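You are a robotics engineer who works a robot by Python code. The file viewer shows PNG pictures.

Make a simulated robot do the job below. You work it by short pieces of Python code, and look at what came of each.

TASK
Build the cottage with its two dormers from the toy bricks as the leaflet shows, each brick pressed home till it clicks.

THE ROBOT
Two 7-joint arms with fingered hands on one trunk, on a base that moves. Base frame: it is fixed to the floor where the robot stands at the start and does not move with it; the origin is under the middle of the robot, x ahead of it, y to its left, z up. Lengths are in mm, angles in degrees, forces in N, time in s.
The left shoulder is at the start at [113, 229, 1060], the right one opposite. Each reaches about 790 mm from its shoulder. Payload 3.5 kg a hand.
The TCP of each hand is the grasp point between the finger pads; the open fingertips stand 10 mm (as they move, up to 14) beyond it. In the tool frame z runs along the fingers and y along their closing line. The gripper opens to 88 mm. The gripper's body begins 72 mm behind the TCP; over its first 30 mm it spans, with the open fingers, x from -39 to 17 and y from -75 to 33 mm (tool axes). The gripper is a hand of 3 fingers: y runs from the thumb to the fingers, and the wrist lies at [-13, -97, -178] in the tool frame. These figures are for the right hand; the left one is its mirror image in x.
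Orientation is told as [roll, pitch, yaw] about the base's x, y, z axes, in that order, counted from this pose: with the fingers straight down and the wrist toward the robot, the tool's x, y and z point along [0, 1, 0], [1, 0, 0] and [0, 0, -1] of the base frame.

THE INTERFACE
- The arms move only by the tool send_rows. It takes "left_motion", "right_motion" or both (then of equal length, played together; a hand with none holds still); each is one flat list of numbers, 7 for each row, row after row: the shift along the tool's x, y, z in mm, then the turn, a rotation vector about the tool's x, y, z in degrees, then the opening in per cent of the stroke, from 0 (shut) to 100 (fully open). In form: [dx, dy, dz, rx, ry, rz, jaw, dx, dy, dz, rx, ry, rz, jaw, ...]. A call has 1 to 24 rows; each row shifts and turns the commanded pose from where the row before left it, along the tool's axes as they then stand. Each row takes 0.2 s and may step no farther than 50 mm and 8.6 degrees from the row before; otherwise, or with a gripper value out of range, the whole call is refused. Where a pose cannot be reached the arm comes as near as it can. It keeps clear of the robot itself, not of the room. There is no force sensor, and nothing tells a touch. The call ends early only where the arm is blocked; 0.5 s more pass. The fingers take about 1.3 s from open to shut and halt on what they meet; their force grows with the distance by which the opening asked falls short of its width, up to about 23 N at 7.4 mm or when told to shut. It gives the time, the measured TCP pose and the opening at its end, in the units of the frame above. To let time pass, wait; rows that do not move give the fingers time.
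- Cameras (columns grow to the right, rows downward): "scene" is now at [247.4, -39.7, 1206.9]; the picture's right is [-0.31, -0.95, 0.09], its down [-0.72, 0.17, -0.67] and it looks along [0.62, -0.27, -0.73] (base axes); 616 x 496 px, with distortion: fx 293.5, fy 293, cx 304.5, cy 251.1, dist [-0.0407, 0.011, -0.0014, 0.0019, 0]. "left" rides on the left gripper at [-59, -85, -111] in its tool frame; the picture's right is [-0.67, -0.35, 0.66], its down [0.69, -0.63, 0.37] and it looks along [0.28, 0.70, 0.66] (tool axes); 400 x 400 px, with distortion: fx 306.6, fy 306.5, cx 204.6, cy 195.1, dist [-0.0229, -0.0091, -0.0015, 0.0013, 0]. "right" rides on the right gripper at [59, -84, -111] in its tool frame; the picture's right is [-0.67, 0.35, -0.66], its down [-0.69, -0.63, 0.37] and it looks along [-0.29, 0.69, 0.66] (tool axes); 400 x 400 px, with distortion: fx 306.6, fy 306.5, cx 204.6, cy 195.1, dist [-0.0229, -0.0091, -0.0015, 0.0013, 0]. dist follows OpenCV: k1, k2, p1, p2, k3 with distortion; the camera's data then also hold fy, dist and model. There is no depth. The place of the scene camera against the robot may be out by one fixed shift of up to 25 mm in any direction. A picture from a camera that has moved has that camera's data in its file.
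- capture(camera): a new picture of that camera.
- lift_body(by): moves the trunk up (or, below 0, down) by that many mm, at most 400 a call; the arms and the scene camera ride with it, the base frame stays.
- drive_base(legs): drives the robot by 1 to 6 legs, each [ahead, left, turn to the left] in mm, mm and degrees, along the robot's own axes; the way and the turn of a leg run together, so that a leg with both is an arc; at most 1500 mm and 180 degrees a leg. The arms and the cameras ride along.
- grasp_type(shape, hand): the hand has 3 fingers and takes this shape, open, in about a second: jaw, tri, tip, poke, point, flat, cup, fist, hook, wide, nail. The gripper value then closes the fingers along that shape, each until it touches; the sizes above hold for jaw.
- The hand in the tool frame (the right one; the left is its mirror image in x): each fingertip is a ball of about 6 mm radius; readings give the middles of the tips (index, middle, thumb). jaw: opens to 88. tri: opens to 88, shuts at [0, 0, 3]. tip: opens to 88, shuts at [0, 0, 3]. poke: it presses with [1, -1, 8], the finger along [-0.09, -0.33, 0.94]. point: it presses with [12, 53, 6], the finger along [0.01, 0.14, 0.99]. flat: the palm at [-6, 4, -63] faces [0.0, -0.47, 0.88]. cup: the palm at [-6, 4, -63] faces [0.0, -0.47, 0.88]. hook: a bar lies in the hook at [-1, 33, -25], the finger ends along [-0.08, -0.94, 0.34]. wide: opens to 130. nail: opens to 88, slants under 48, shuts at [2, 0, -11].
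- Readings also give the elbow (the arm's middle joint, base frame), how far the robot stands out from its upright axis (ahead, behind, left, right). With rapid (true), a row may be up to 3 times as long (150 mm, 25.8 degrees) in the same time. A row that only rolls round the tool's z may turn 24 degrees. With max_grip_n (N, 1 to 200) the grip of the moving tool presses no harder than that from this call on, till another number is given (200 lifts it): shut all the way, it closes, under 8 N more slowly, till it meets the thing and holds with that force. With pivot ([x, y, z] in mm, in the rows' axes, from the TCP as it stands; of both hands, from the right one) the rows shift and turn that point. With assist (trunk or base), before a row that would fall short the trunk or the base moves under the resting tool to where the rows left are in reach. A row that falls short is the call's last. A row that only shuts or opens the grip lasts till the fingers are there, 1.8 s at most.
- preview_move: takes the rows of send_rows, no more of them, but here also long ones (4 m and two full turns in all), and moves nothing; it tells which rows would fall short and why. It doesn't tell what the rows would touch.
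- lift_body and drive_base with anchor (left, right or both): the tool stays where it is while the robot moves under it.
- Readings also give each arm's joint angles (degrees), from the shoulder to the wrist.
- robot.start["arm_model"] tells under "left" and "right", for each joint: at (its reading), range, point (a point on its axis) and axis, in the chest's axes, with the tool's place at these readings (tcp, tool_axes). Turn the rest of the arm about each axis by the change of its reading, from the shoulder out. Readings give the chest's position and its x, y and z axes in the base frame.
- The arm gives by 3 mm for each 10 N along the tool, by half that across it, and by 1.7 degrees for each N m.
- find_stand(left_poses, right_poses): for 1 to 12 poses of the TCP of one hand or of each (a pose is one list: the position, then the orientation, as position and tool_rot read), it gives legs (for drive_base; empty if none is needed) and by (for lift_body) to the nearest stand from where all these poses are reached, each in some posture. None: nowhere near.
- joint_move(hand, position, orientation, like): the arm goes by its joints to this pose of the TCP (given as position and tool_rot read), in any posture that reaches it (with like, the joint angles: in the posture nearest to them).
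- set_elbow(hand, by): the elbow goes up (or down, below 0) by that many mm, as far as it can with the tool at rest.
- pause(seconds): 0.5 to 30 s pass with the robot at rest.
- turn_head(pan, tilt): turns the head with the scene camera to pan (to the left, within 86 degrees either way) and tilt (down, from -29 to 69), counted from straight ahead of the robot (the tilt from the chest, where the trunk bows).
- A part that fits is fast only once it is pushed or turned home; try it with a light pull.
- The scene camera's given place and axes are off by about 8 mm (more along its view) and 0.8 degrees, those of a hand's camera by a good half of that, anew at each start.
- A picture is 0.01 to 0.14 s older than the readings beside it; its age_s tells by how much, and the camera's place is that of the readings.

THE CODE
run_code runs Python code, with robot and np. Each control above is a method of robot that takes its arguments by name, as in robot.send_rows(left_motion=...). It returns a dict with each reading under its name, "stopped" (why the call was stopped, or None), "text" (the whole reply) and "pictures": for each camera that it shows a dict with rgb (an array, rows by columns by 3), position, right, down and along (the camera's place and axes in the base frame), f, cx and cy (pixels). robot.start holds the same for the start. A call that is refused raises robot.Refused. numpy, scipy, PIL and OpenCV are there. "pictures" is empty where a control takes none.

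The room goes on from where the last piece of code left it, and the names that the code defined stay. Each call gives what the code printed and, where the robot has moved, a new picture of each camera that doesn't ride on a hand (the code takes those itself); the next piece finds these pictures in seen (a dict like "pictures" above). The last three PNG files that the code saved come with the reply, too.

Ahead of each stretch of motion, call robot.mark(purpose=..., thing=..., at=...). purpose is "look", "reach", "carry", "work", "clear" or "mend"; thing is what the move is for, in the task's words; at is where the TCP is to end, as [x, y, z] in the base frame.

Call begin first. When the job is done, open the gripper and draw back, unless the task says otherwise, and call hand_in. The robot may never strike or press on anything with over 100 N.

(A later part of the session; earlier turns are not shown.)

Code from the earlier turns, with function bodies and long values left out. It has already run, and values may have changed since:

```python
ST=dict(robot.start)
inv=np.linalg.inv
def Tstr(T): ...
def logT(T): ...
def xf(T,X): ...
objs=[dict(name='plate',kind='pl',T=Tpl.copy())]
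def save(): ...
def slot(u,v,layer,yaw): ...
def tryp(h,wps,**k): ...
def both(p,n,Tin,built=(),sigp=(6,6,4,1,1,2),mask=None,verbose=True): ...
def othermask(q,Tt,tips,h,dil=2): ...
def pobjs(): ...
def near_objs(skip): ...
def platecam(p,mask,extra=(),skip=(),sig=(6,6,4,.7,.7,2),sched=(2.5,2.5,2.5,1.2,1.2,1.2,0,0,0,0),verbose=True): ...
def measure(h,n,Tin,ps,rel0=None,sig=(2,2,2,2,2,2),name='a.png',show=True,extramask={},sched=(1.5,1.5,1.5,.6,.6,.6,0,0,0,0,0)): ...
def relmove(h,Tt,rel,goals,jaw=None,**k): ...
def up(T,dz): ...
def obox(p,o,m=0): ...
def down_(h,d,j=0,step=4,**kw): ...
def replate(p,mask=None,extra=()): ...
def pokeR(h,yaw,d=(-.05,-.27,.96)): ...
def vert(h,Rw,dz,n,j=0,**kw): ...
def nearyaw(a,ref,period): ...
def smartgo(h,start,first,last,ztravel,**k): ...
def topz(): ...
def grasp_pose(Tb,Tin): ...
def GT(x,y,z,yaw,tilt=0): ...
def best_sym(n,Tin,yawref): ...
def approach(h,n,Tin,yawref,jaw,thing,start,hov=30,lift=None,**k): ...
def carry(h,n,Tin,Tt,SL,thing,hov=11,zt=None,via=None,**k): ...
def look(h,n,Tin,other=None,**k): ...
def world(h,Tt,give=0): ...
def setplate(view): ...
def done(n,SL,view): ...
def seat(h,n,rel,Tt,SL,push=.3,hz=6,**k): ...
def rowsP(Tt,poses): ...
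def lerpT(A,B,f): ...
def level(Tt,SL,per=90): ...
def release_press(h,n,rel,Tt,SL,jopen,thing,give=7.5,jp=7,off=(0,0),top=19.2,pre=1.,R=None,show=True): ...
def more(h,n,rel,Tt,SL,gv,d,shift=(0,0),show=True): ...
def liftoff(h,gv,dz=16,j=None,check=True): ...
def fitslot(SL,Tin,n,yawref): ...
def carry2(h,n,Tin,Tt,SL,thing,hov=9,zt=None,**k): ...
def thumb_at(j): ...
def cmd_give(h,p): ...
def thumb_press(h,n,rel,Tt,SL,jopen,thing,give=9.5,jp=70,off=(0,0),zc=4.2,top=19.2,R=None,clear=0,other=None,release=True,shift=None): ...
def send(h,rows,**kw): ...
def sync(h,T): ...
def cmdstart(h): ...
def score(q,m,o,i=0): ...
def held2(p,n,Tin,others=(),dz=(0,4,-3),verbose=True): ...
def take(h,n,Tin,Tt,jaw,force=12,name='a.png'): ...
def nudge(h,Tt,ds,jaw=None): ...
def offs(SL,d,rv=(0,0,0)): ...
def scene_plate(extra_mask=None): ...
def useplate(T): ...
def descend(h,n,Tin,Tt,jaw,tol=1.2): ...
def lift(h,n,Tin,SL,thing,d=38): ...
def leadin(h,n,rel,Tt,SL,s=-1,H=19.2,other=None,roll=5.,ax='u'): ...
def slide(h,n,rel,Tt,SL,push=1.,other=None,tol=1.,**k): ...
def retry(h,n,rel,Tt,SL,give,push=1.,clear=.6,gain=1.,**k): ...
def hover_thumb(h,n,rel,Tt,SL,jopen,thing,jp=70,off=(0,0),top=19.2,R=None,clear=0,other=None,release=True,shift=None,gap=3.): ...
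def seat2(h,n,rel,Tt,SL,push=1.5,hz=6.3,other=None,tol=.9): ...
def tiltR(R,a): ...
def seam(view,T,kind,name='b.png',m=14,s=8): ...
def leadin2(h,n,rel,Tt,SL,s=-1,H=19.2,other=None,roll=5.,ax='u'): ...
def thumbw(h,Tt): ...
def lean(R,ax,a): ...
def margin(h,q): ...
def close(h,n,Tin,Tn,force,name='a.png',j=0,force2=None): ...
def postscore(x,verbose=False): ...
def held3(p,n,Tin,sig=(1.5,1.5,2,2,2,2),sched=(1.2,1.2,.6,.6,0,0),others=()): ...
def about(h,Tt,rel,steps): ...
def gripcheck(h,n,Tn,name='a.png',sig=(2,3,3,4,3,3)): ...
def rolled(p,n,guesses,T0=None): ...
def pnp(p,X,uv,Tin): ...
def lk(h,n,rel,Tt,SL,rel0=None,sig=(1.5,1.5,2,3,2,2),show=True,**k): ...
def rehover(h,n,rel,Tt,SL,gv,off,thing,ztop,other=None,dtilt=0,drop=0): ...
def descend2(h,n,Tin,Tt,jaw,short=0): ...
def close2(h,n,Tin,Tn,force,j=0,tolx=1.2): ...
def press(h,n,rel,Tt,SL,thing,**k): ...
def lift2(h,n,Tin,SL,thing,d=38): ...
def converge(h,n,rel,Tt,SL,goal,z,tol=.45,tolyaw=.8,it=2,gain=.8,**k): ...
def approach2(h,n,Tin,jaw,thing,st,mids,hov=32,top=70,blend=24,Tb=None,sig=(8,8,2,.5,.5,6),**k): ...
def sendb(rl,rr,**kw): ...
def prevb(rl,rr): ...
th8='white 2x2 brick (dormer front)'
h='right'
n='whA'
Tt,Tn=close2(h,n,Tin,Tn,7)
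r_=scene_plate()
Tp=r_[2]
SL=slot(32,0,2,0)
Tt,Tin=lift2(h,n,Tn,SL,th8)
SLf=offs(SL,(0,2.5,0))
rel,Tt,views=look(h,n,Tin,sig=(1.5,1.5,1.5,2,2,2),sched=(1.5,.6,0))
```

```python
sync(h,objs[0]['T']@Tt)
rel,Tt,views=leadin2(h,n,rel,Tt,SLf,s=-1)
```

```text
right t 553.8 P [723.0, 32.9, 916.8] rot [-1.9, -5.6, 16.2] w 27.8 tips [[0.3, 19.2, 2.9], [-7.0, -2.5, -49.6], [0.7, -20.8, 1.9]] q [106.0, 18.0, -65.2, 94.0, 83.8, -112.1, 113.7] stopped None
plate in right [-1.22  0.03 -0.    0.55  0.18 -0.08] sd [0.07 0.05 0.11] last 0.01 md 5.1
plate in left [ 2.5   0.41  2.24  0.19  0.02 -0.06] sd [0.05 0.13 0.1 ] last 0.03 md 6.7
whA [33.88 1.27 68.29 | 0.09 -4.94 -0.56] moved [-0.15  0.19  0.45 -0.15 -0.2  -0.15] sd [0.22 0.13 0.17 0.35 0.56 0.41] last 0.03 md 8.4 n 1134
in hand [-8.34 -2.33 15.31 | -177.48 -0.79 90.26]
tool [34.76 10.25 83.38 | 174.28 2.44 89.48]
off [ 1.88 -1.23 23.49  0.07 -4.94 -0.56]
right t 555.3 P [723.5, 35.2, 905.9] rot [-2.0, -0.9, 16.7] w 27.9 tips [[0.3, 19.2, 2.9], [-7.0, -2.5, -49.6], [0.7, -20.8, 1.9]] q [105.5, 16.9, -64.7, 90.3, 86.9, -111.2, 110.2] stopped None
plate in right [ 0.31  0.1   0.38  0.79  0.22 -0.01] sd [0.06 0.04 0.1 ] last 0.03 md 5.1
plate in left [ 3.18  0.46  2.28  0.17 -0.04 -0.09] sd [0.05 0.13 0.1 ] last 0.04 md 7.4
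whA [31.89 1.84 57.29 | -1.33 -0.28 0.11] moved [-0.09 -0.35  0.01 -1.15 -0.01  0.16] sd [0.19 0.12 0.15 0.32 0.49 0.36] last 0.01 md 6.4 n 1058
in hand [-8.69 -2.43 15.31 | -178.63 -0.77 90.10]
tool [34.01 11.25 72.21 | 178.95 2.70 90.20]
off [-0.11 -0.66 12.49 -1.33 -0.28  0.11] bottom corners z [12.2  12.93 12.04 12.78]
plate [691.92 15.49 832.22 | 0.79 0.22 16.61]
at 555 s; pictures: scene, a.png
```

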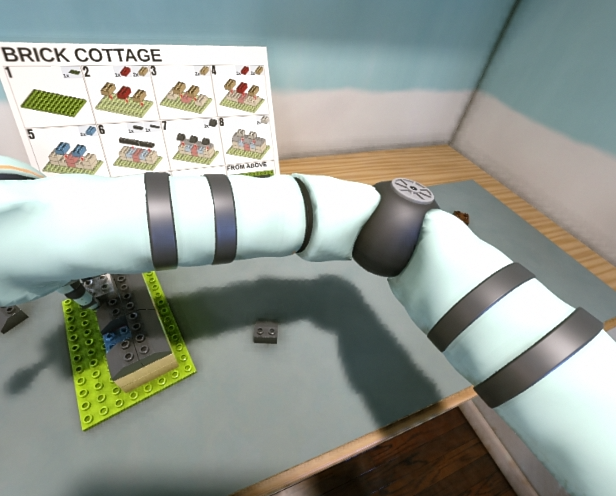

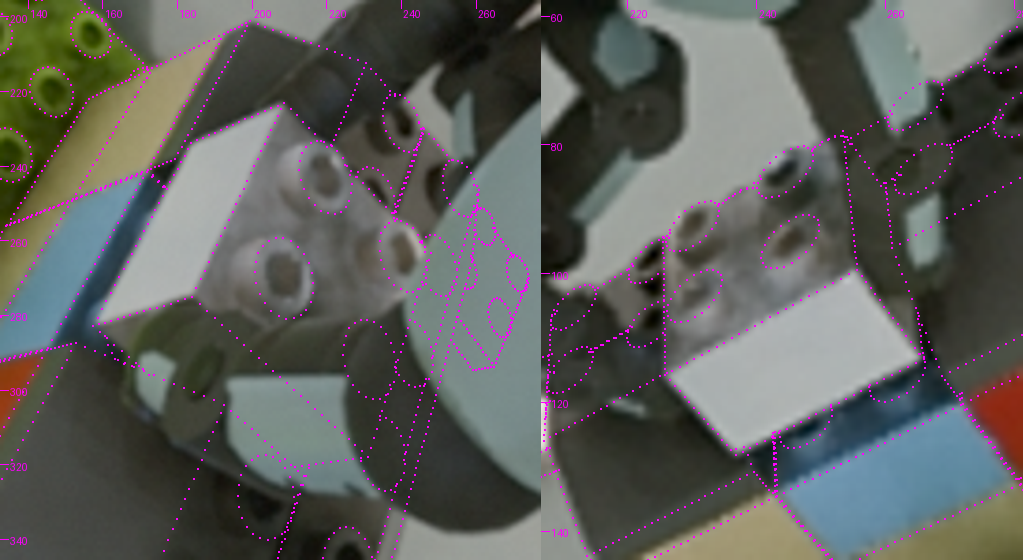

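```python
about(h,Tt,rel,[(.1,-1.0,-1.8,.6,.2,0),(0,-.8,-2.6,.6,0,0),(0,-.1,-2.5,0)])
rel,Tt,views=lk(h,n,rel,Tt,SL)
print(xf(Tt,ST[h+'_fingertips'])-SL[:3,3])
```

```text
right t 556.1 P [722.6, 34.2, 900.3] rot [-1.0, -0.8, 17.1] w 27.9 tips [[0.3, 19.2, 2.9], [-7.0, -2.5, -49.6], [1.1, -20.4, 1.7]] q [104.2, 17.5, -64.5, 91.0, 85.8, -109.8, 109.4] stopped None
plate in right [-0.44 -0.47  1.26  0.61  0.14 -0.09] sd [0.06 0.04 0.1 ] last 0.02 md 5.7
plate in left [ 2.3  -0.83  0.03  0.11  0.05 -0.09] sd [0.05 0.13 0.1 ] last 0.01 md 7.3
whA [31.46 1.45 51.79 | 0.78 0.17 -0.53] moved [-0.    0.66 -0.03  0.97  0.19 -1.04] sd [0.19 0.13 0.16 0.32 0.49 0.36] last 0.04 md 5.7 n 982
in hand [-8.02 -2.43 15.33 | -177.68 -1.00 91.13]
tool [33.59 9.91 66.93 | 179.21 1.56 90.61]
off [-0.54  1.45  6.99] [ 0.78  0.17 -0.53]
plate [691.63 14.89 833.11 | 0.61 0.15 16.52]
[[ 20.83  10.34  19.49]
 [ -1.53   4.23  71.86]
 [-18.79  10.74  20.12]]
at 556 s; pictures: scene, a.png
```

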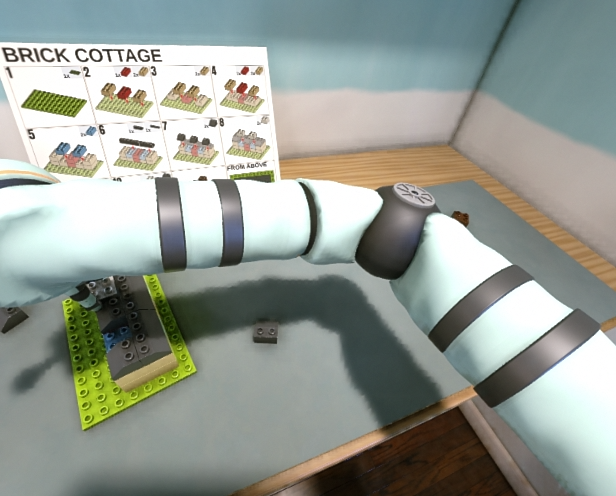

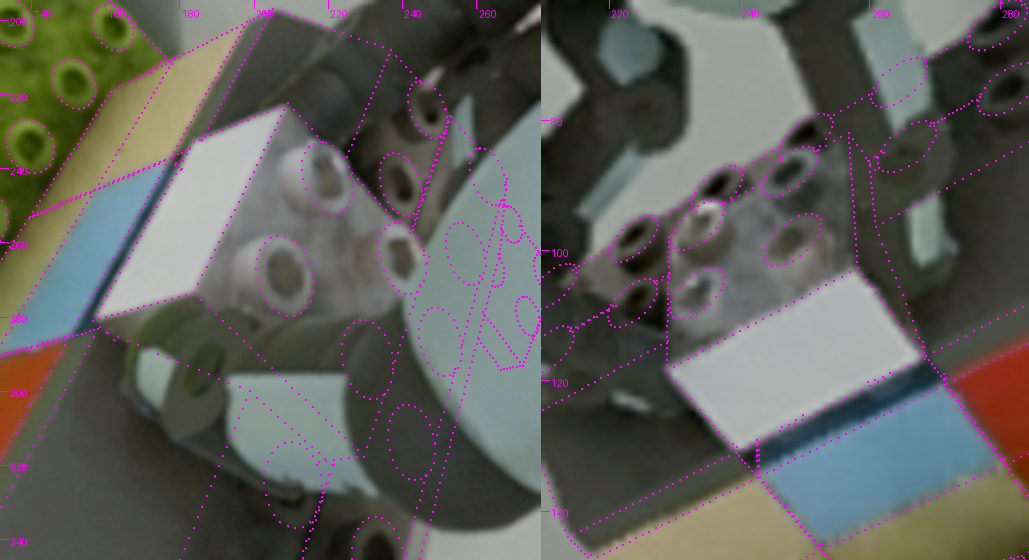

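```python
about(h,Tt,rel,[(.1,-1.0,0,-.3,0,0),(0,-.7,-.3,0)])
rel,Tt,views=lk(h,n,rel,Tt,SL)
print(xf(Tt,ST[h+'_fingertips'])-SL[:3,3])
```

```text
right t 556.6 P [724.1, 31.6, 901.1] rot [-0.9, -0.8, 17.1] w 28.6 tips [[0.3, 19.2, 2.9], [-7.0, -2.5, -49.6], [1.1, -20.4, 1.7]] q [104.0, 17.8, -64.4, 91.2, 85.8, -109.7, 109.3] stopped None
plate in right [ 0.82 -0.97  0.1   0.77  0.11 -0.14] sd [0.06 0.04 0.1 ] last 0.01 md 5.8
plate in left [ 2.8  -1.43  0.19  0.16  0.08 -0.2 ] sd [0.05 0.13 0.1 ] last 0.04 md 7.6
whA [31.46 1.57 51.47 | 1.13 0.23 -0.64] moved [ 0.03  0.28 -0.15  0.34 -0.01 -0.3 ] sd [0.19 0.12 0.15 0.32 0.46 0.34] last 0.04 md 5.8 n 993
in hand [-7.74 -2.39 15.47 | -177.34 -1.00 91.43]
tool [33.54 9.75 66.76 | 179.26 1.55 90.79]
off [-0.54  1.57  6.67] [ 1.13  0.22 -0.64]
plate [692.70 14.19 831.94 | 0.77 0.11 16.39]
[[ 20.77  10.25  19.3 ]
 [ -1.52   4.06  71.69]
 [-18.85  10.52  19.96]]
at 557 s; pictures: scene, a.png
```

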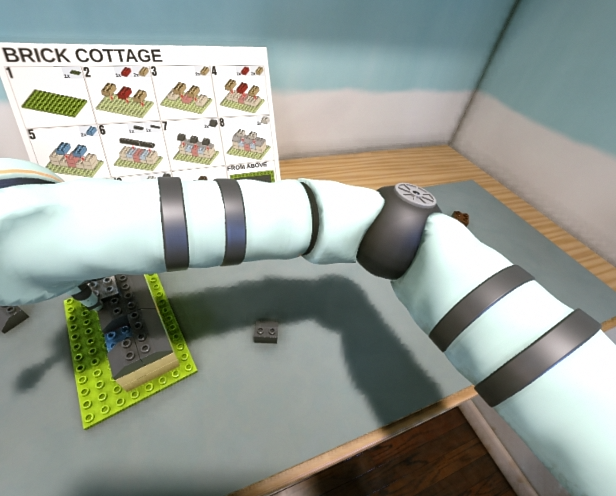

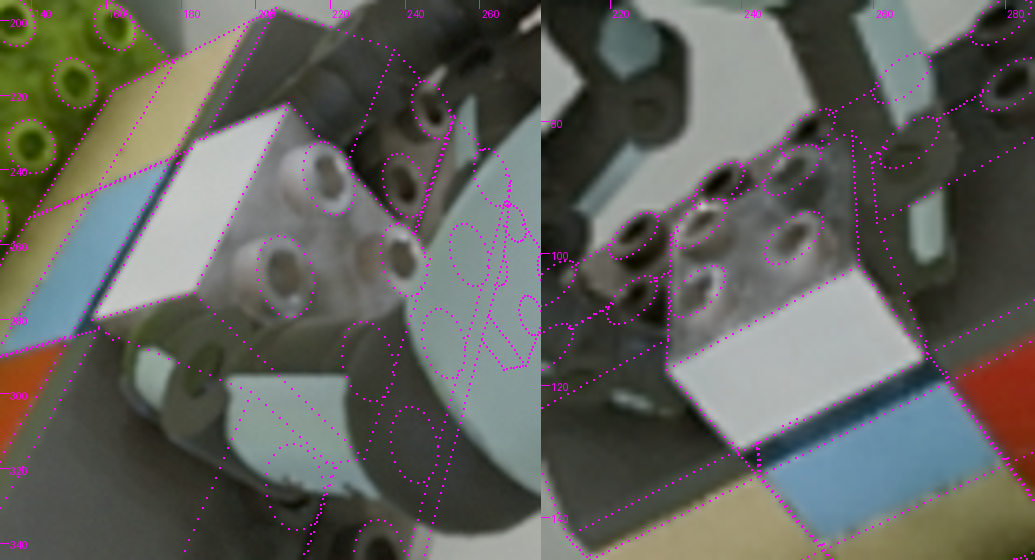

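```python
about(h,Tt,rel,[(0,0,2.2,-.4,0,.2),(0,-1.6,.9,-.3,0,0)])
rel,Tt,views=lk(h,n,rel,Tt,SL)
print(xf(Tt,ST[h+'_fingertips'])-SL[:3,3])
```

```text
right t 557.5 P [722.8, 30.1, 901.6] rot [-1.5, -0.7, 17.1] w 27.3 tips [[0.3, 19.2, 2.9], [-7.0, -2.5, -49.6], [1.1, -21.8, 2.1]] q [104.4, 17.8, -64.7, 91.3, 86.2, -110.4, 109.5] stopped None
plate in right [-0.66 -1.44  1.19  0.63  0.06 -0.28] sd [0.06 0.04 0.1 ] last 0.01 md 5.4
plate in left [ 2.06 -2.09  0.18  0.15  0.07 -0.33] sd [0.05 0.13 0.1 ] last 0.00 md 7.8
whA [31.21 1.56 52.20 | 0.61 -0.85 0.32] moved [-0.22 -0.18 -0.14  0.2  -0.99  0.69] sd [0.19 0.13 0.15 0.32 0.47 0.35] last 0.02 md 6.6 n 1026
in hand [-7.91 -2.62 15.62 | -177.14 0.02 90.79]
tool [33.44 10.12 67.53 | 179.20 2.27 91.08]
off [-0.79  1.56  7.4 ] [ 0.61 -0.85  0.32]
plate [692.47 12.60 833.03 | 0.63 0.06 16.11]
[[ 20.68  10.68  20.09]
 [ -1.65   5.03  72.53]
 [-20.34  10.72  20.29]]
at 557 s; pictures: scene, a.png
```

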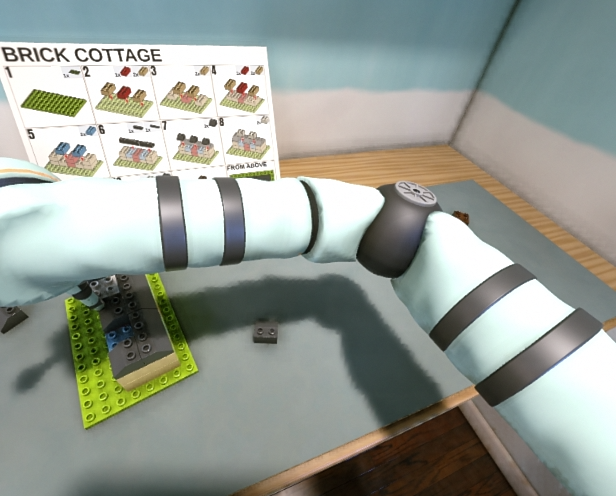

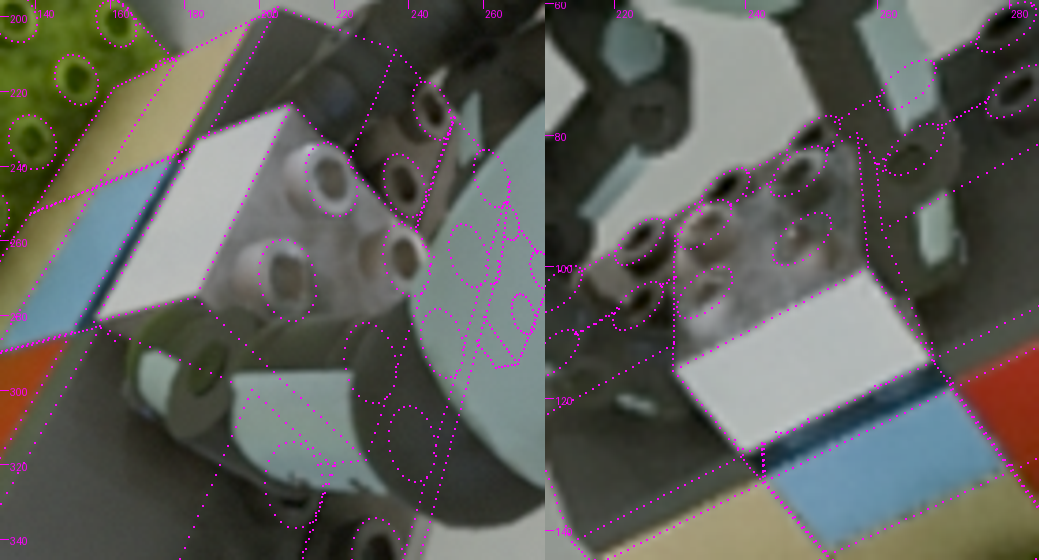

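```python
sync(h,objs[0]['T']@Tt)
def hover_thumb2(h,n,rel,Tt,SL,jopen,thing,drop,**k):
    """as hover_thumb, for a brick that drops into its seat when let go"""
    return hover_thumb(h,n,up(rel,-drop),Tt,SL,jopen,thing,clear=drop*.6,**k)
rel,Tt,views=hover_thumb2(h,n,rel,Tt,SL,47,th8,2.5,R=tiltR(level(Tt,SL),9),off=(2,-1),shift=-1.2)
print(thumbw(h,Tt)-SL[:3,3],xf(Tt,ST[h+'_fingertips'])-SL[:3,3])
```

```text
right t 560.7 P [762.5, 30.0, 925.2] rot [0.2, -8.9, 16.1] w 63.4 tips [[-0.6, 37.5, 3.7], [-7.0, -2.9, -39.7], [-1.0, -36.9, 2.6]] q [104.0, 19.5, -63.2, 90.0, 76.5, -104.8, 105.7] stopped None
plate in right [-0.33 -2.17  0.29  0.59 -0.17 -0.11] sd [0.1  0.09 0.16] last 0.03 md 5.7
plate in left [ 1.92 -3.21 -0.12  0.11  0.14 -0.08] sd [0.04 0.12 0.08] last 0.02 md 7.6
whA [31.85 0.36 49.04 | 0.71 0.47 0.37] moved [ 0.64 -1.22 -0.65  0.11  1.32  0.04] sd [0.14 0.09 0.12 0.26 0.33 0.22] last 0.02 md 7.2 n 1296
in hand [0.14 -45.99 35.97 | -178.94 -9.08 89.72]
tool [71.94 0.51 91.48 | 171.39 0.31 90.09]
off [-0.15  0.36  4.24  0.71  0.47  0.37] thumb [ 3.85 -0.59 38.59]
[ 3.85 -0.59 38.59] [[77.57 -0.02 48.64]
 [31.14 -6.29 85.54]
 [ 3.85 -0.59 38.59]]
at 561 s; pictures: scene, a.png
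```

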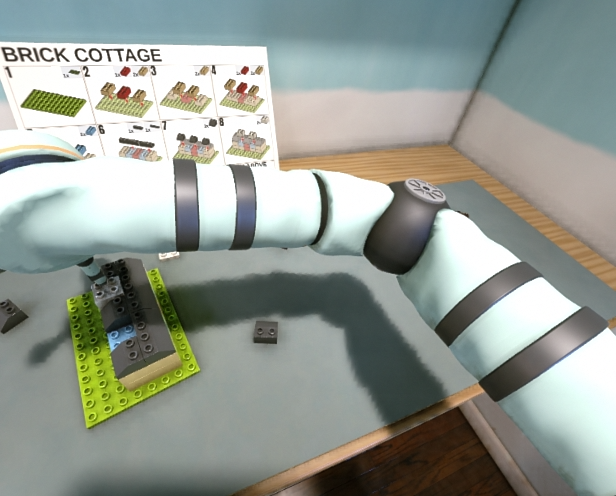

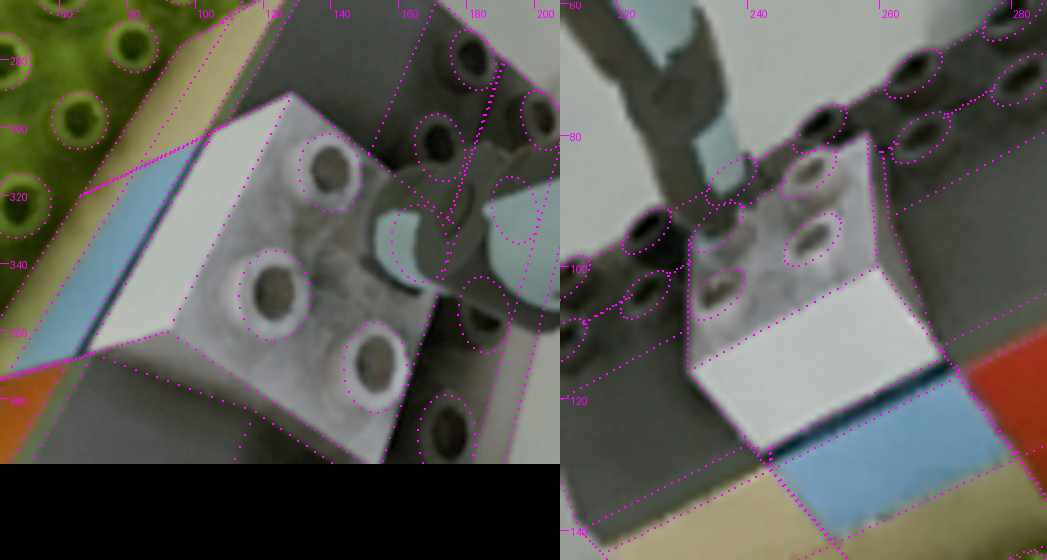

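```python
rel,Tt,views,gv=press(h,n,up(SL,3.3),Tt,SL,th8,off=(2,-.6),give=9.5,zc=4.6,ff=(2,-.3),sched=(1.5,.6,0))
```

```text
right t 562.4 P [761.9, 28.9, 910.0] rot [0.5, -7.5, 16.1] w 63.4 tips [[-0.6, 37.5, 3.7], [-7.0, -2.9, -39.7], [-0.3, -37.4, 1.7]] q [102.3, 18.9, -63.6, 88.8, 75.5, -103.2, 104.5] stopped None
plate in right [ 0.37 -2.78  0.37  0.49  0.26 -0.17] sd [0.08 0.07 0.13] last 0.01 md 5.3
plate in left [ 2.39 -1.97 -0.18  0.22  0.19 -0.1 ] sd [0.04 0.12 0.09] last 0.02 md 7.4
whA [31.74 0.29 45.06 | 0.04 -0.22 0.17] moved [-0.26  0.29 -0.54  0.04 -0.22  0.17] sd [0.12 0.1  0.15 0.26 0.29 0.17] last 0.03 md 6.0 n 919
in hand [0.03 -42.38 26.48 | -179.97 -7.45 89.99]
tool [70.21 0.36 76.96 | 172.33 -0.01 90.16]
off [-0.26  0.29  0.26  0.04 -0.22  0.17] give 9.8 thumb [ 1.37 -0.04 25.48]
plate [693.59 10.02 832.21 | 0.49 0.26 15.95]
at 562 s; pictures: scene, a.png, b.png
```

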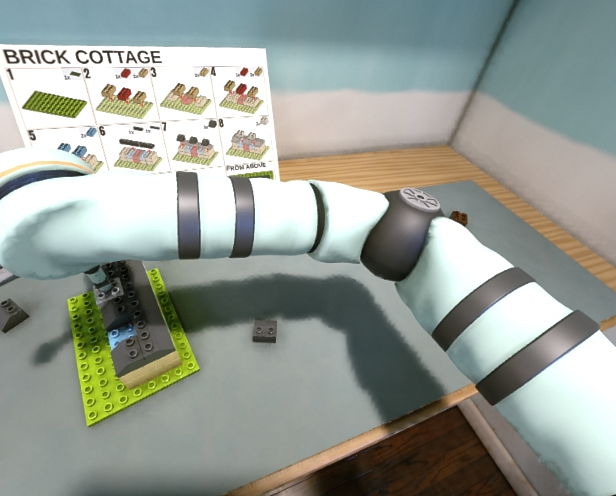

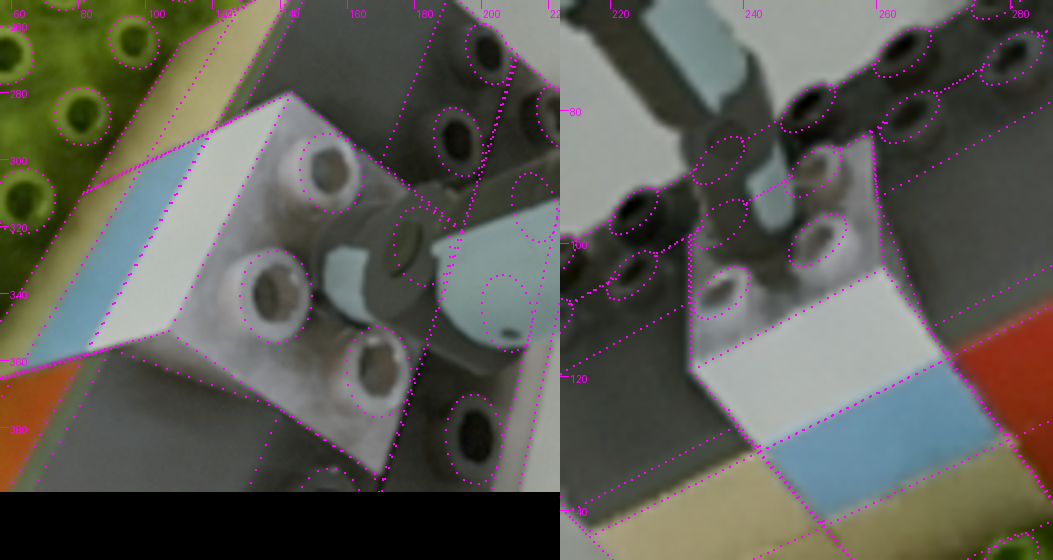

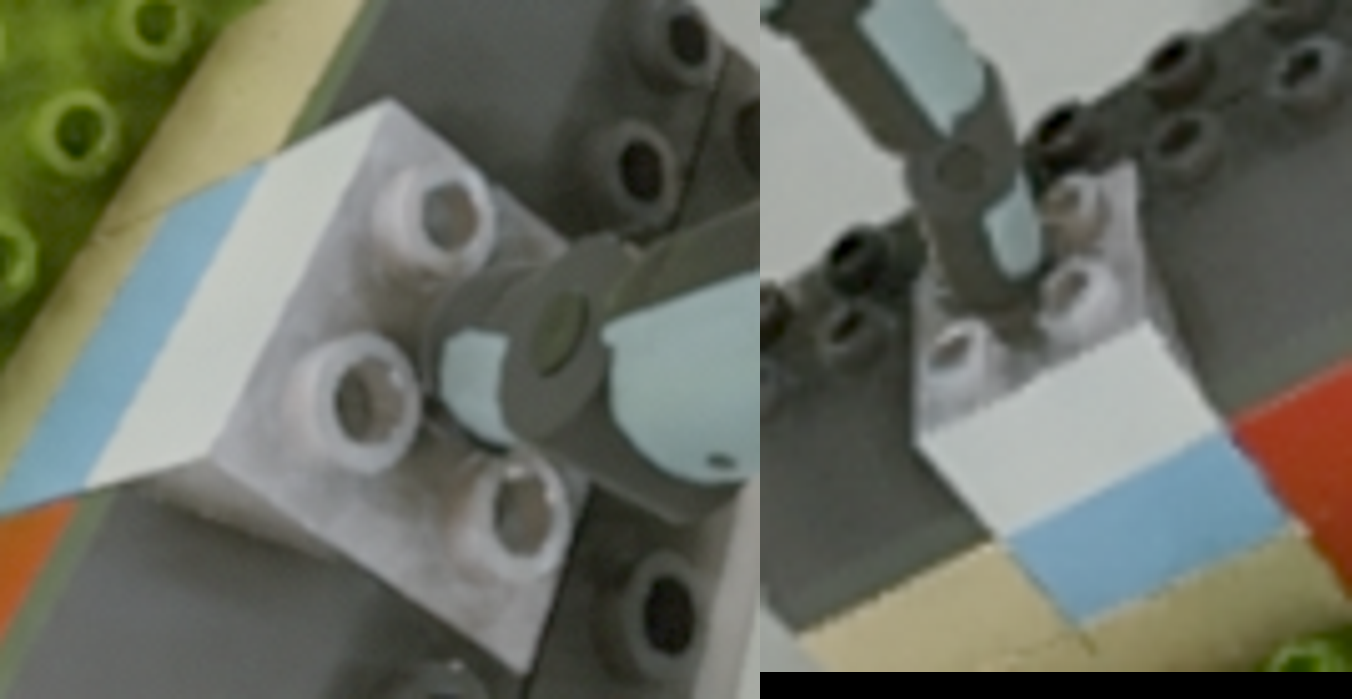

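```python
done(n,SL,views[0])
n='whB'; SL=slot(-32,0,2,0); Tin=GT(-10.9,-1,18.6,90)
st=cmdstart(h)
Tt=approach2(h,n,Tin,52,th8,st,[(st[0]+[0,0,60],None,None)],hov=32,top=105)
```

```text
plate [693.59 10.02 832.21 | 0.49 0.26 15.95]
aim minus tracked [ 1.47 -3.27  0.45]
(True, 12, 'every row is in reach')
right t 565.1 P [829.2, -292.3, 877.4] rot [0.6, 0.1, -2.8] w 44.8 tips [[-0.3, 28.5, 3.0], [-6.7, -3.2, -40.2], [-0.2, -29.1, 1.8]] q [81.6, 60.7, -52.0, 103.5, 83.5, -97.1, 91.3] stopped None
whB [825.63 -304.08 832.53 | 0.00 -0.24 -2.42] moved [-1.79  0.02  0.68  0.   -0.24  0.2 ] sd [0.52 0.37 0.74 0.42 0.43 0.55] last 0.04 md 6.9 n 3066
[825.63 -304.08 832.53 | 0.00 -0.24 -2.42]
at 565 s; pictures: scene, a.png
```

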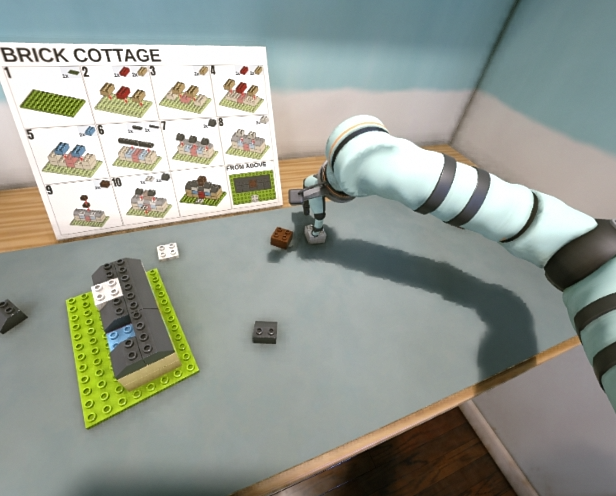

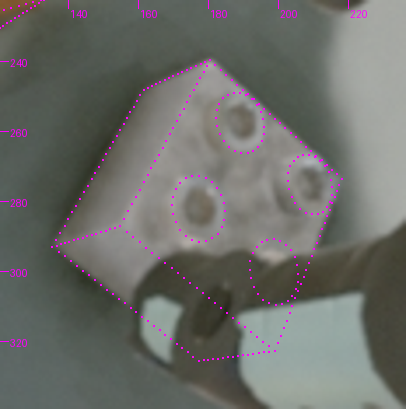

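```python
Tin=GT(-10.6,-1,17.8,90)
Tt,Tn=descend2(h,n,Tin,Tt,52)
```

```text
right t 566.4 P [829.6, -295.5, 850.7] rot [0.0, 0.0, -2.2] w 44.8 tips [[-0.3, 28.5, 3.0], [-6.7, -3.2, -40.2], [-0.2, -29.1, 1.8]] q [78.6, 60.1, -52.7, 103.4, 79.3, -94.3, 89.9] stopped None
whB [826.78 -304.47 831.87 | -0.09 -0.36 -1.86] moved [ 1.16 -0.35 -0.67 -0.09 -0.11  0.56] sd [0.56 0.35 0.65 0.41 0.42 0.52] last 0.03 md 6.9 n 3743
in tool [-9.18 -0.87 17.88 | 179.92 0.33 89.64]
tips in brick [[29.5, 8.7, 14.7], [-2.0, 2.4, 58.1], [-28.1, 9.1, 16.3]]
at 566 s; pictures: scene, a.png
```

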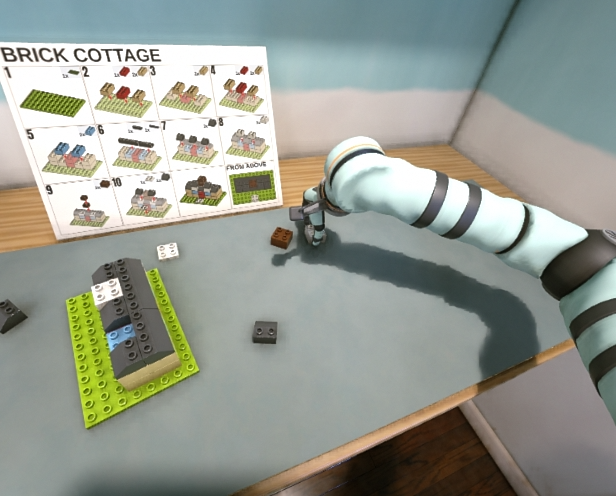

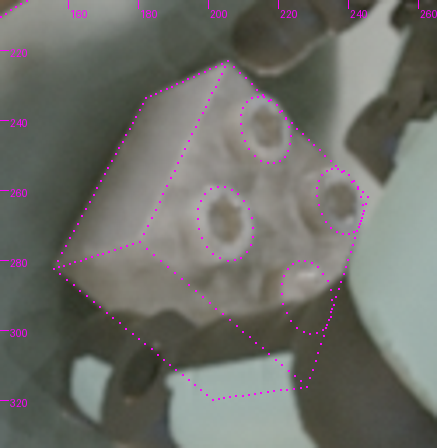

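```python
Tt,Tn=close2(h,n,Tn,Tn,7)
r_=scene_plate(); Tp=r_[2]; useplate(Tp)
t=xf(inv(Tn),ST[h+'_fingertips'])[[0,2]]; assert (t[:,2]<16.8).all() and (t[:,1]<12.5).all() and abs(t[0,0]-t[1,0]-40)<2.5
Tt,Tin=lift2(h,n,Tn,SL,th8)
```

```text
right t 567.9 P [829.4, -295.6, 850.4] rot [0.0, 0.0, -2.2] w 30.1 tips [[-0.2, 18.1, 3.2], [-6.5, -2.4, -43.1], [-0.4, -21.3, 2.4]] q [78.6, 60.1, -52.7, 103.5, 79.3, -94.3, 89.9] stopped None
in hand [-9.31 -1.70 17.90 | -178.67 1.36 89.20] md 5.6 sd [0.84 0.49 0.96 0.81 0.93 0.67]
tips apart 29.2 world [825.74 -304.63 831.62 | 1.34 -1.38 -1.42]
tips in brick [[20.3, 9.2, 14.0], [0.8, 4.2, 60.9], [-19.1, 9.6, 15.7]]
plate in scene [ 0.99 -0.21  0.19 -0.    0.1   0.11] sd [0.13 0.06 0.16] last 0.02 md 8.6
plate (scene) [694.60 10.10 832.04 | -0.00 0.10 16.06]
right t 569.3 P [829.0, -296.9, 889.2] rot [0.0, 0.0, -2.2] w 30.1 tips [[-0.2, 18.1, 3.2], [-6.7, -1.6, -49.1], [-0.4, -21.3, 2.4]] q [82.8, 61.6, -51.5, 103.4, 85.3, -98.2, 90.2] stopped None
in hand [-9.59 -1.22 18.27 | -178.41 1.20 89.32] md 6.0 sd [0.52 0.31 0.62 0.41 0.68 0.44]
tips apart 29.6 world [827.06 -304.70 870.55 | 1.74 -1.21 -1.48]
tips in brick [[19.7, 9.6, 14.4], [1.1, 4.8, 67.3], [-19.6, 9.9, 16.0]]
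moved in hand [ 0.47 -0.29 -0.38  0.25  0.15 -0.13]
at 569 s; pictures: scene, a.png, b.png
```

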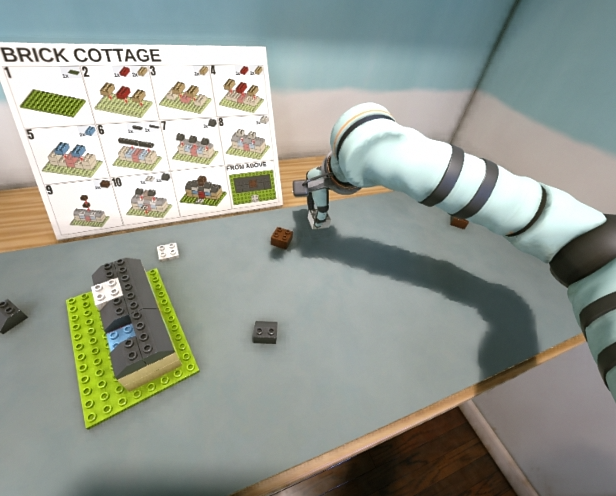

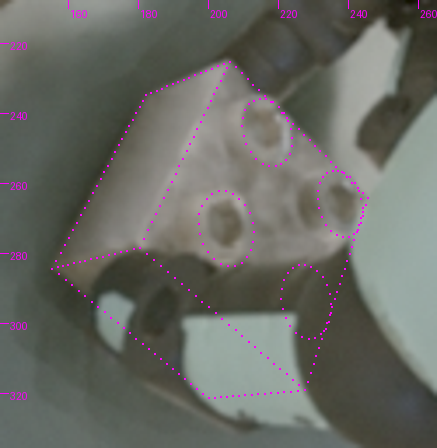

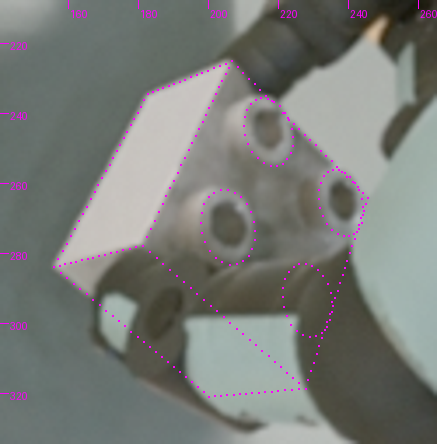

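```python
SLf=offs(SL,(0,3.2,0))
carry2(h,n,Tin,Tt,offs(SL,(.5,2,0)),th8,hov=29,v=40)
rel,Tt,views=look(h,n,Tin,sig=(1,1,1,2,2,2),sched=(1.5,.6,0)); print('off',rel[:3,3]-SL[:3,3],logT(inv(SL)@rel)[3:]); setplate(views[0])
```

```text
goal [662.64  13.46 894.62] [-1.6   1.19 15.35]
13 rows; err [ 2.46  0.94 -1.42]
right t 572.4 P [665.1, 14.4, 922.2] rot [-1.7, 0.8, 15.2] w 30.0 tips [[-0.2, 18.1, 3.2], [-6.7, -1.6, -49.1], [-0.4, -21.3, 2.4]] q [110.9, 21.7, -67.6, 103.6, 99.3, -117.8, 126.3] stopped None
plate in right [-1.4   0.26  1.12  0.73 -0.07  0.11] sd [0.05 0.05 0.09] last 0.02 md 5.7
plate in left [ 1.11  0.14 -0.65 -0.16 -0.1  -0.07] sd [0.05 0.13 0.09] last 0.03 md 6.6
whB [-29.83 2.92 72.66 | -0.91 0.34 -0.68] moved [-0.57  0.62  1.03 -0.04  0.65 -0.4 ] sd [0.15 0.11 0.12 0.31 0.42 0.36] last 0.03 md 6.7 n 1713
in hand [-9.01 -1.81 17.23 | -178.45 0.54 89.71]
tool [-27.59 12.62 89.46 | -179.12 2.47 89.04]
off [ 2.17  2.92 27.86] [-0.91  0.35 -0.68]
plate [693.19 9.94 832.97 | 0.73 -0.07 16.17]
at 572 s; pictures: scene, a.png
```

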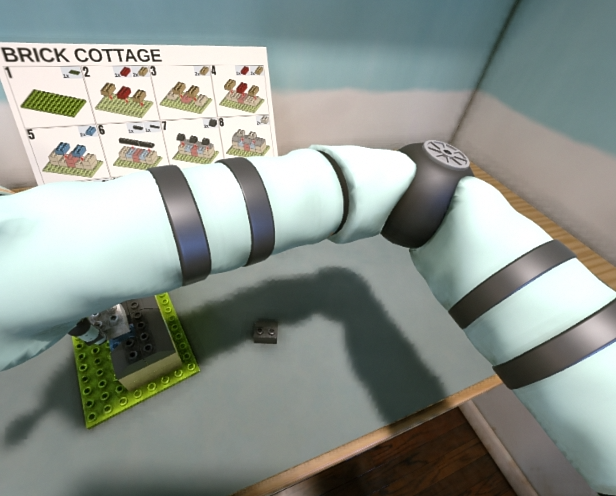

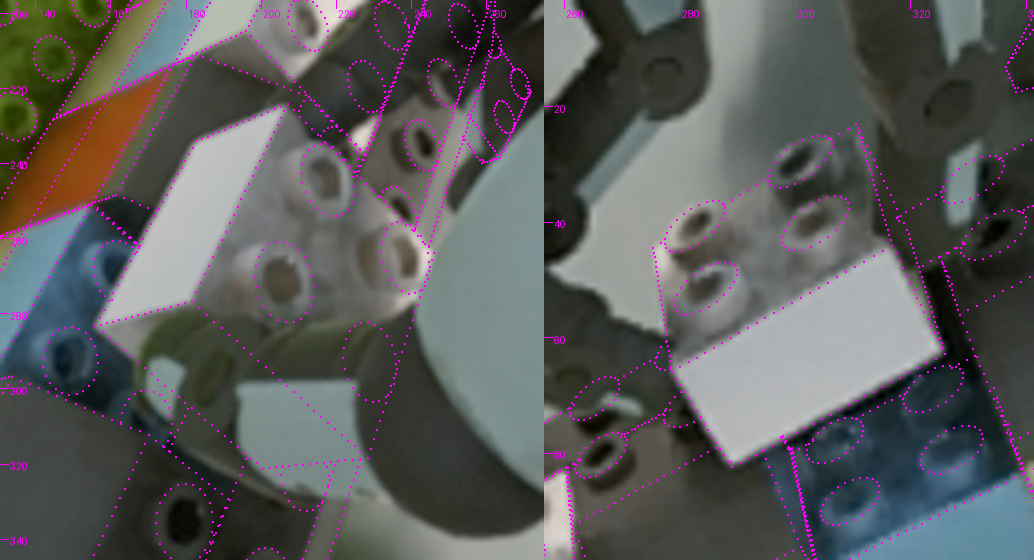

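```python
sync(h,objs[0]['T']@Tt)
rel,Tt,views=leadin2(h,n,rel,Tt,SLf,s=-1)
```

```text
right t 573.5 P [663.0, 14.9, 919.2] rot [-0.7, -4.7, 15.7] w 30.0 tips [[-0.2, 18.1, 3.2], [-6.7, -1.6, -49.1], [-0.4, -21.3, 2.4]] q [109.9, 22.4, -68.9, 108.3, 93.1, -117.4, 129.6] stopped None
plate in right [ 0.2  -0.83  0.59  0.57 -0.03  0.07] sd [0.05 0.04 0.08] last 0.04 md 5.4
plate in left [ 2.53  0.06 -0.73  0.21 -0.14 -0.27] sd [0.07 0.14 0.1 ] last 0.01 md 6.7
whB [-29.57 4.22 68.88 | 0.52 -4.52 -0.07] moved [-0.01  0.09  0.06  0.29  0.48 -0.04] sd [0.17 0.11 0.13 0.35 0.49 0.39] last 0.03 md 8.6 n 1726
in hand [-8.92 -1.82 17.17 | -178.16 0.07 89.73]
tool [-29.02 13.52 85.94 | 175.54 1.29 89.56]
off [ 2.43  1.02 24.08  0.52 -4.52 -0.05]
right t 575.2 P [662.2, 12.4, 908.4] rot [-1.2, 0.2, 15.8] w 30.1 tips [[-0.2, 18.1, 3.2], [-6.7, -1.6, -49.1], [-0.4, -21.3, 2.4]] q [109.1, 21.9, -68.8, 105.7, 96.2, -116.3, 126.8] stopped None
plate in right [-0.88  0.81  1.8   0.81  0.02  0.01] sd [0.04 0.04 0.08] last 0.02 md 5.3
plate in left [ 2.1   0.14 -0.51  0.18 -0.05 -0.28] sd [0.06 0.14 0.09] last 0.04 md 6.9
whB [-32.55 3.09 57.92 | -1.53 -0.00 0.06] moved [ 0.2  -0.5   0.35 -1.46 -0.2   0.12] sd [0.16 0.11 0.13 0.31 0.47 0.36] last 0.02 md 7.5 n 1658
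in hand [-9.42 -1.62 16.83 | -179.62 0.26 89.61]
tool [-30.80 13.06 74.43 | -179.76 1.91 89.66]
off [-0.55 -0.11 13.12 -1.53 -0.    0.06] bottom corners z [12.7  13.55 12.7  13.55]
plate [692.11 10.47 833.65 | 0.81 0.02 16.19]
at 575 s; pictures: scene, a.png
```

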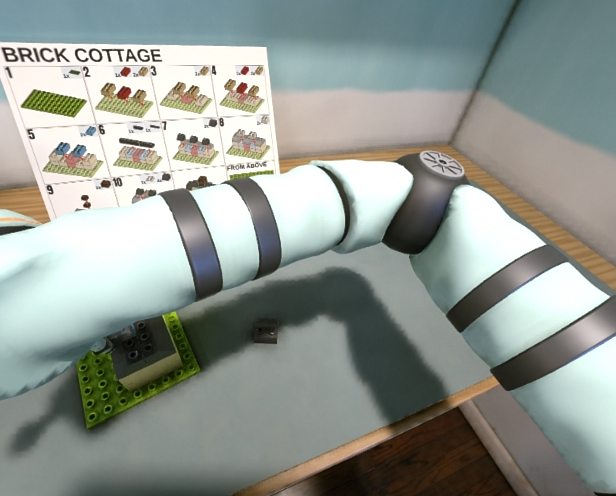

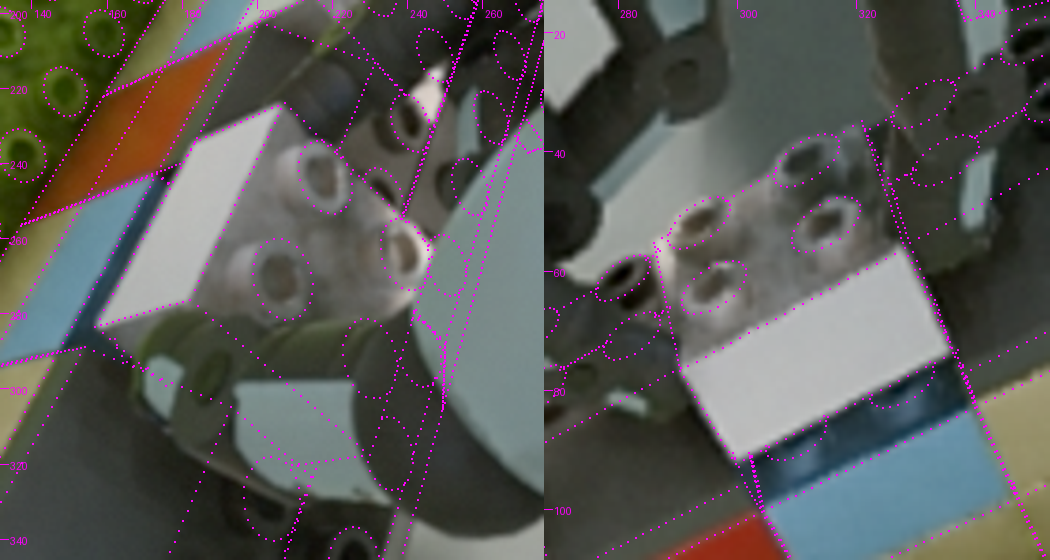

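```python
about(h,Tt,rel,[(.2,-1.6,-.8,.7,0,0),(0,-1.3,-1.4,.5,0,0),(0,0,-2.4,0),(0,0,-2.0,0)])
rel,Tt,views=lk(h,n,rel,Tt,SL)
print(xf(Tt,ST[h+'_fingertips'])-SL[:3,3])
```

```text
right t 576.2 P [661.2, 10.2, 900.8] rot [-0.2, 0.1, 15.9] w 30.1 tips [[-0.2, 18.1, 3.2], [-6.7, -1.6, -49.1], [-0.4, -21.3, 2.4]] q [107.6, 22.6, -68.7, 106.7, 94.6, -115.4, 126.6] stopped None
plate in right [-0.01 -0.24  0.34  0.8   0.07  0.07] sd [0.04 0.04 0.08] last 0.03 md 5.7
plate in left [ 2.86 -1.01 -0.73  0.24 -0.11 -0.18] sd [0.06 0.14 0.09] last 0.03 md 7.9
whB [-32.22 0.38 51.76 | 0.59 -0.63 0.45] moved [ 0.13  0.41 -0.17  1.14 -0.63  0.48] sd [0.16 0.11 0.12 0.31 0.44 0.34] last 0.04 md 8.3 n 1559
in hand [-9.01 -1.49 17.00 | -178.48 0.91 89.14]
tool [-30.59 9.65 68.60 | -179.74 0.94 89.58]
off [-0.22  0.38  6.96] [ 0.59 -0.63  0.45]
plate [692.17 10.24 832.18 | 0.80 0.07 16.26]
[[ 19.5    9.27  20.52]
 [ -0.     3.77  73.01]
 [-19.9    9.37  21.5 ]]
at 576 s; pictures: scene, a.png
```

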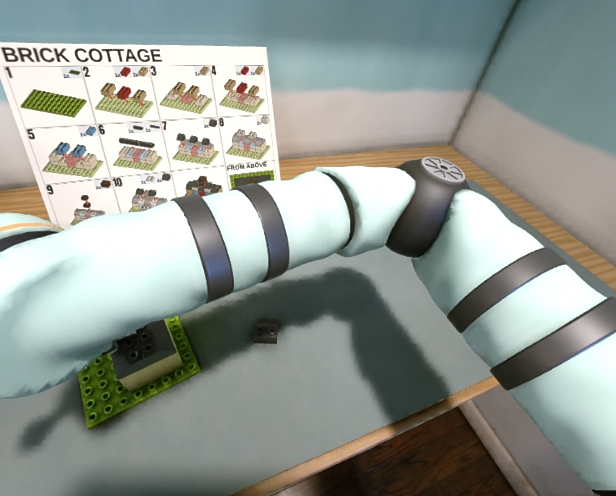

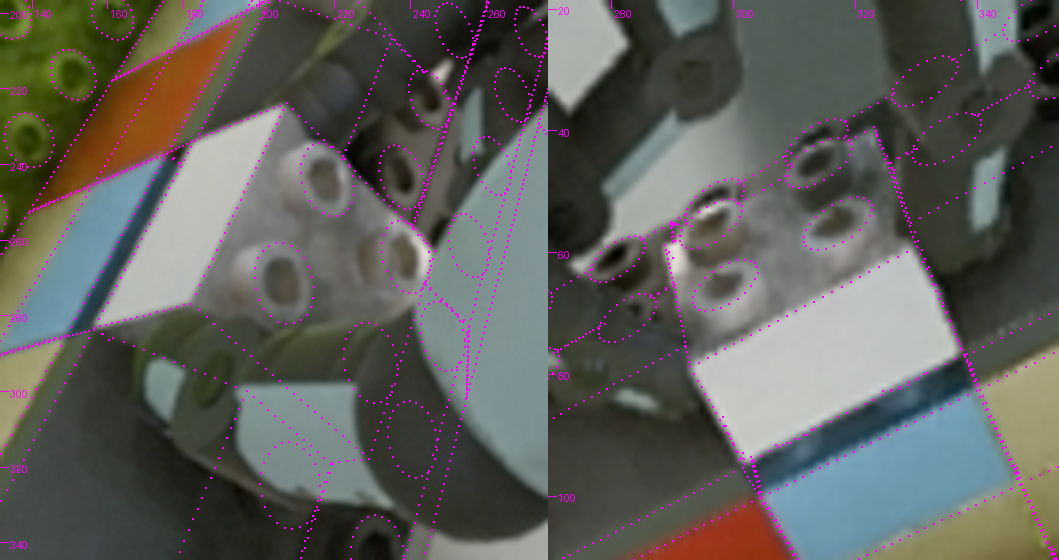

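```python
sync(h,objs[0]['T']@Tt)
rel,Tt,views=hover_thumb2(h,n,rel,Tt,SL,47,th8,2.8,R=tiltR(level(Tt,SL),10),off=(2,-1),shift=-1.4)
print(thumbw(h,Tt)-SL[:3,3],xf(Tt,ST[h+'_fingertips'])-SL[:3,3])
```

```text
right t 579.2 P [699.7, 11.3, 924.9] rot [0.5, -10.3, 16.2] w 56.9 tips [[-0.1, 36.0, 3.2], [-7.3, -2.8, -40.1], [0.8, -37.0, 2.3]] q [105.3, 24.2, -67.0, 107.1, 82.2, -113.3, 122.4] stopped None
plate in right [ 0.04 -0.97  0.99  0.29 -0.06 -0.1 ] sd [0.08 0.04 0.09] last 0.04 md 6.4
plate in left [ 2.88 -0.83 -0.65  0.16 -0.03 -0.16] sd [0.05 0.13 0.09] last 0.04 md 6.6
whB [-31.82 0.21 48.75 | -2.50 -1.07 0.25] moved [ 0.39 -0.15 -0.21 -3.09 -0.43 -0.18] sd [0.12 0.08 0.1  0.25 0.32 0.19] last 0.02 md 6.6 n 1692
in hand [0.84 -45.15 34.98 | 177.18 -8.95 89.95]
tool [6.55 -0.74 91.05 | 169.98 -0.34 90.20]
off [ 0.18  0.21  3.95 -2.49 -1.08  0.23] thumb [ 2.52 -0.02 37.55]
[ 2.52 -0.02 37.55] [[74.56 -0.73 49.36]
 [28.85 -8.31 85.2 ]
 [ 2.52 -0.02 37.55]]
at 579 s; pictures: scene, a.png
```

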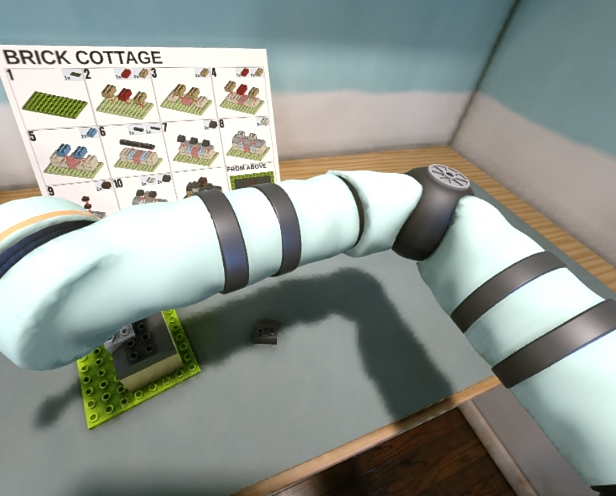

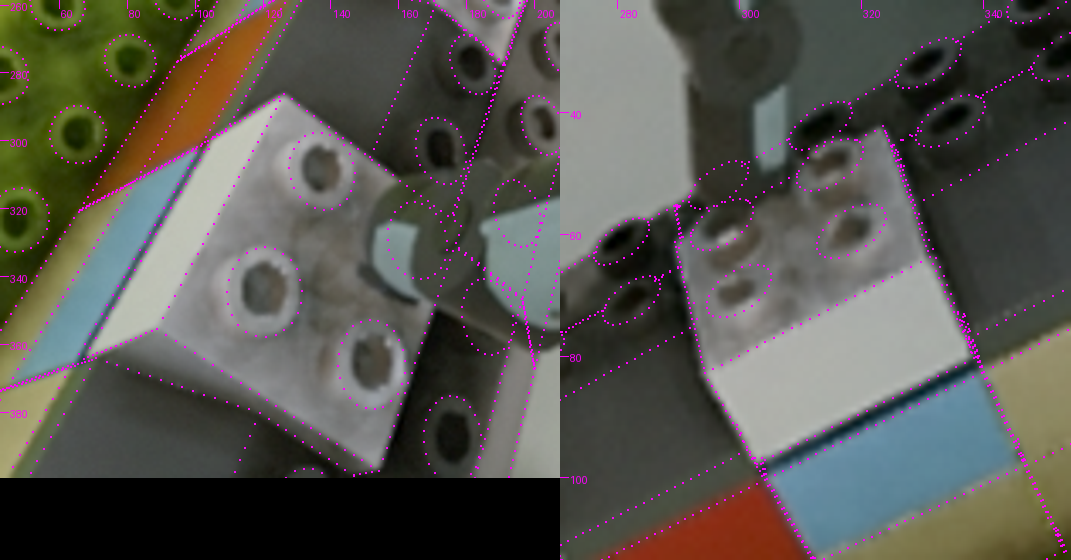

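```python
rel,Tt,views,gv=press(h,n,up(SL,3.3),Tt,SL,th8,off=(2,-1.6),give=9.5,zc=4.8,ff=(2,-.6),sched=(1.5,.6,0))
```

```text
right t 580.6 P [701.9, 7.8, 912.2] rot [1.1, -9.1, 16.1] w 59.8 tips [[-0.1, 36.0, 3.2], [-7.3, -2.8, -40.1], [-0.1, -37.5, 3.4]] q [103.2, 24.2, -67.4, 106.2, 80.3, -111.2, 120.7] stopped None
plate in right [ 0.15 -0.62  0.2   0.29  0.11 -0.04] sd [0.07 0.04 0.08] last 0.01 md 5.8
plate in left [ 1.45  0.82 -0.66  0.15 -0.07 -0.17] sd [0.05 0.13 0.09] last 0.04 md 7.2
whB [-31.93 0.22 44.85 | 0.40 -0.28 0.17] moved [ 0.07  0.22 -0.75  0.4  -0.27  0.17] sd [0.1  0.08 0.11 0.24 0.27 0.16] last 0.03 md 5.9 n 1278
in hand [2.95 -43.80 26.43 | 179.51 -8.78 89.92]
tool [7.16 -3.19 77.80 | 170.94 -0.90 90.09]
off [ 0.07  0.22  0.05  0.4  -0.27  0.17] give 9.8 thumb [ 2.67 -3.2  23.73]
plate [692.50 9.68 832.05 | 0.29 0.11 16.23]
at 581 s; pictures: scene, a.png, b.png
```

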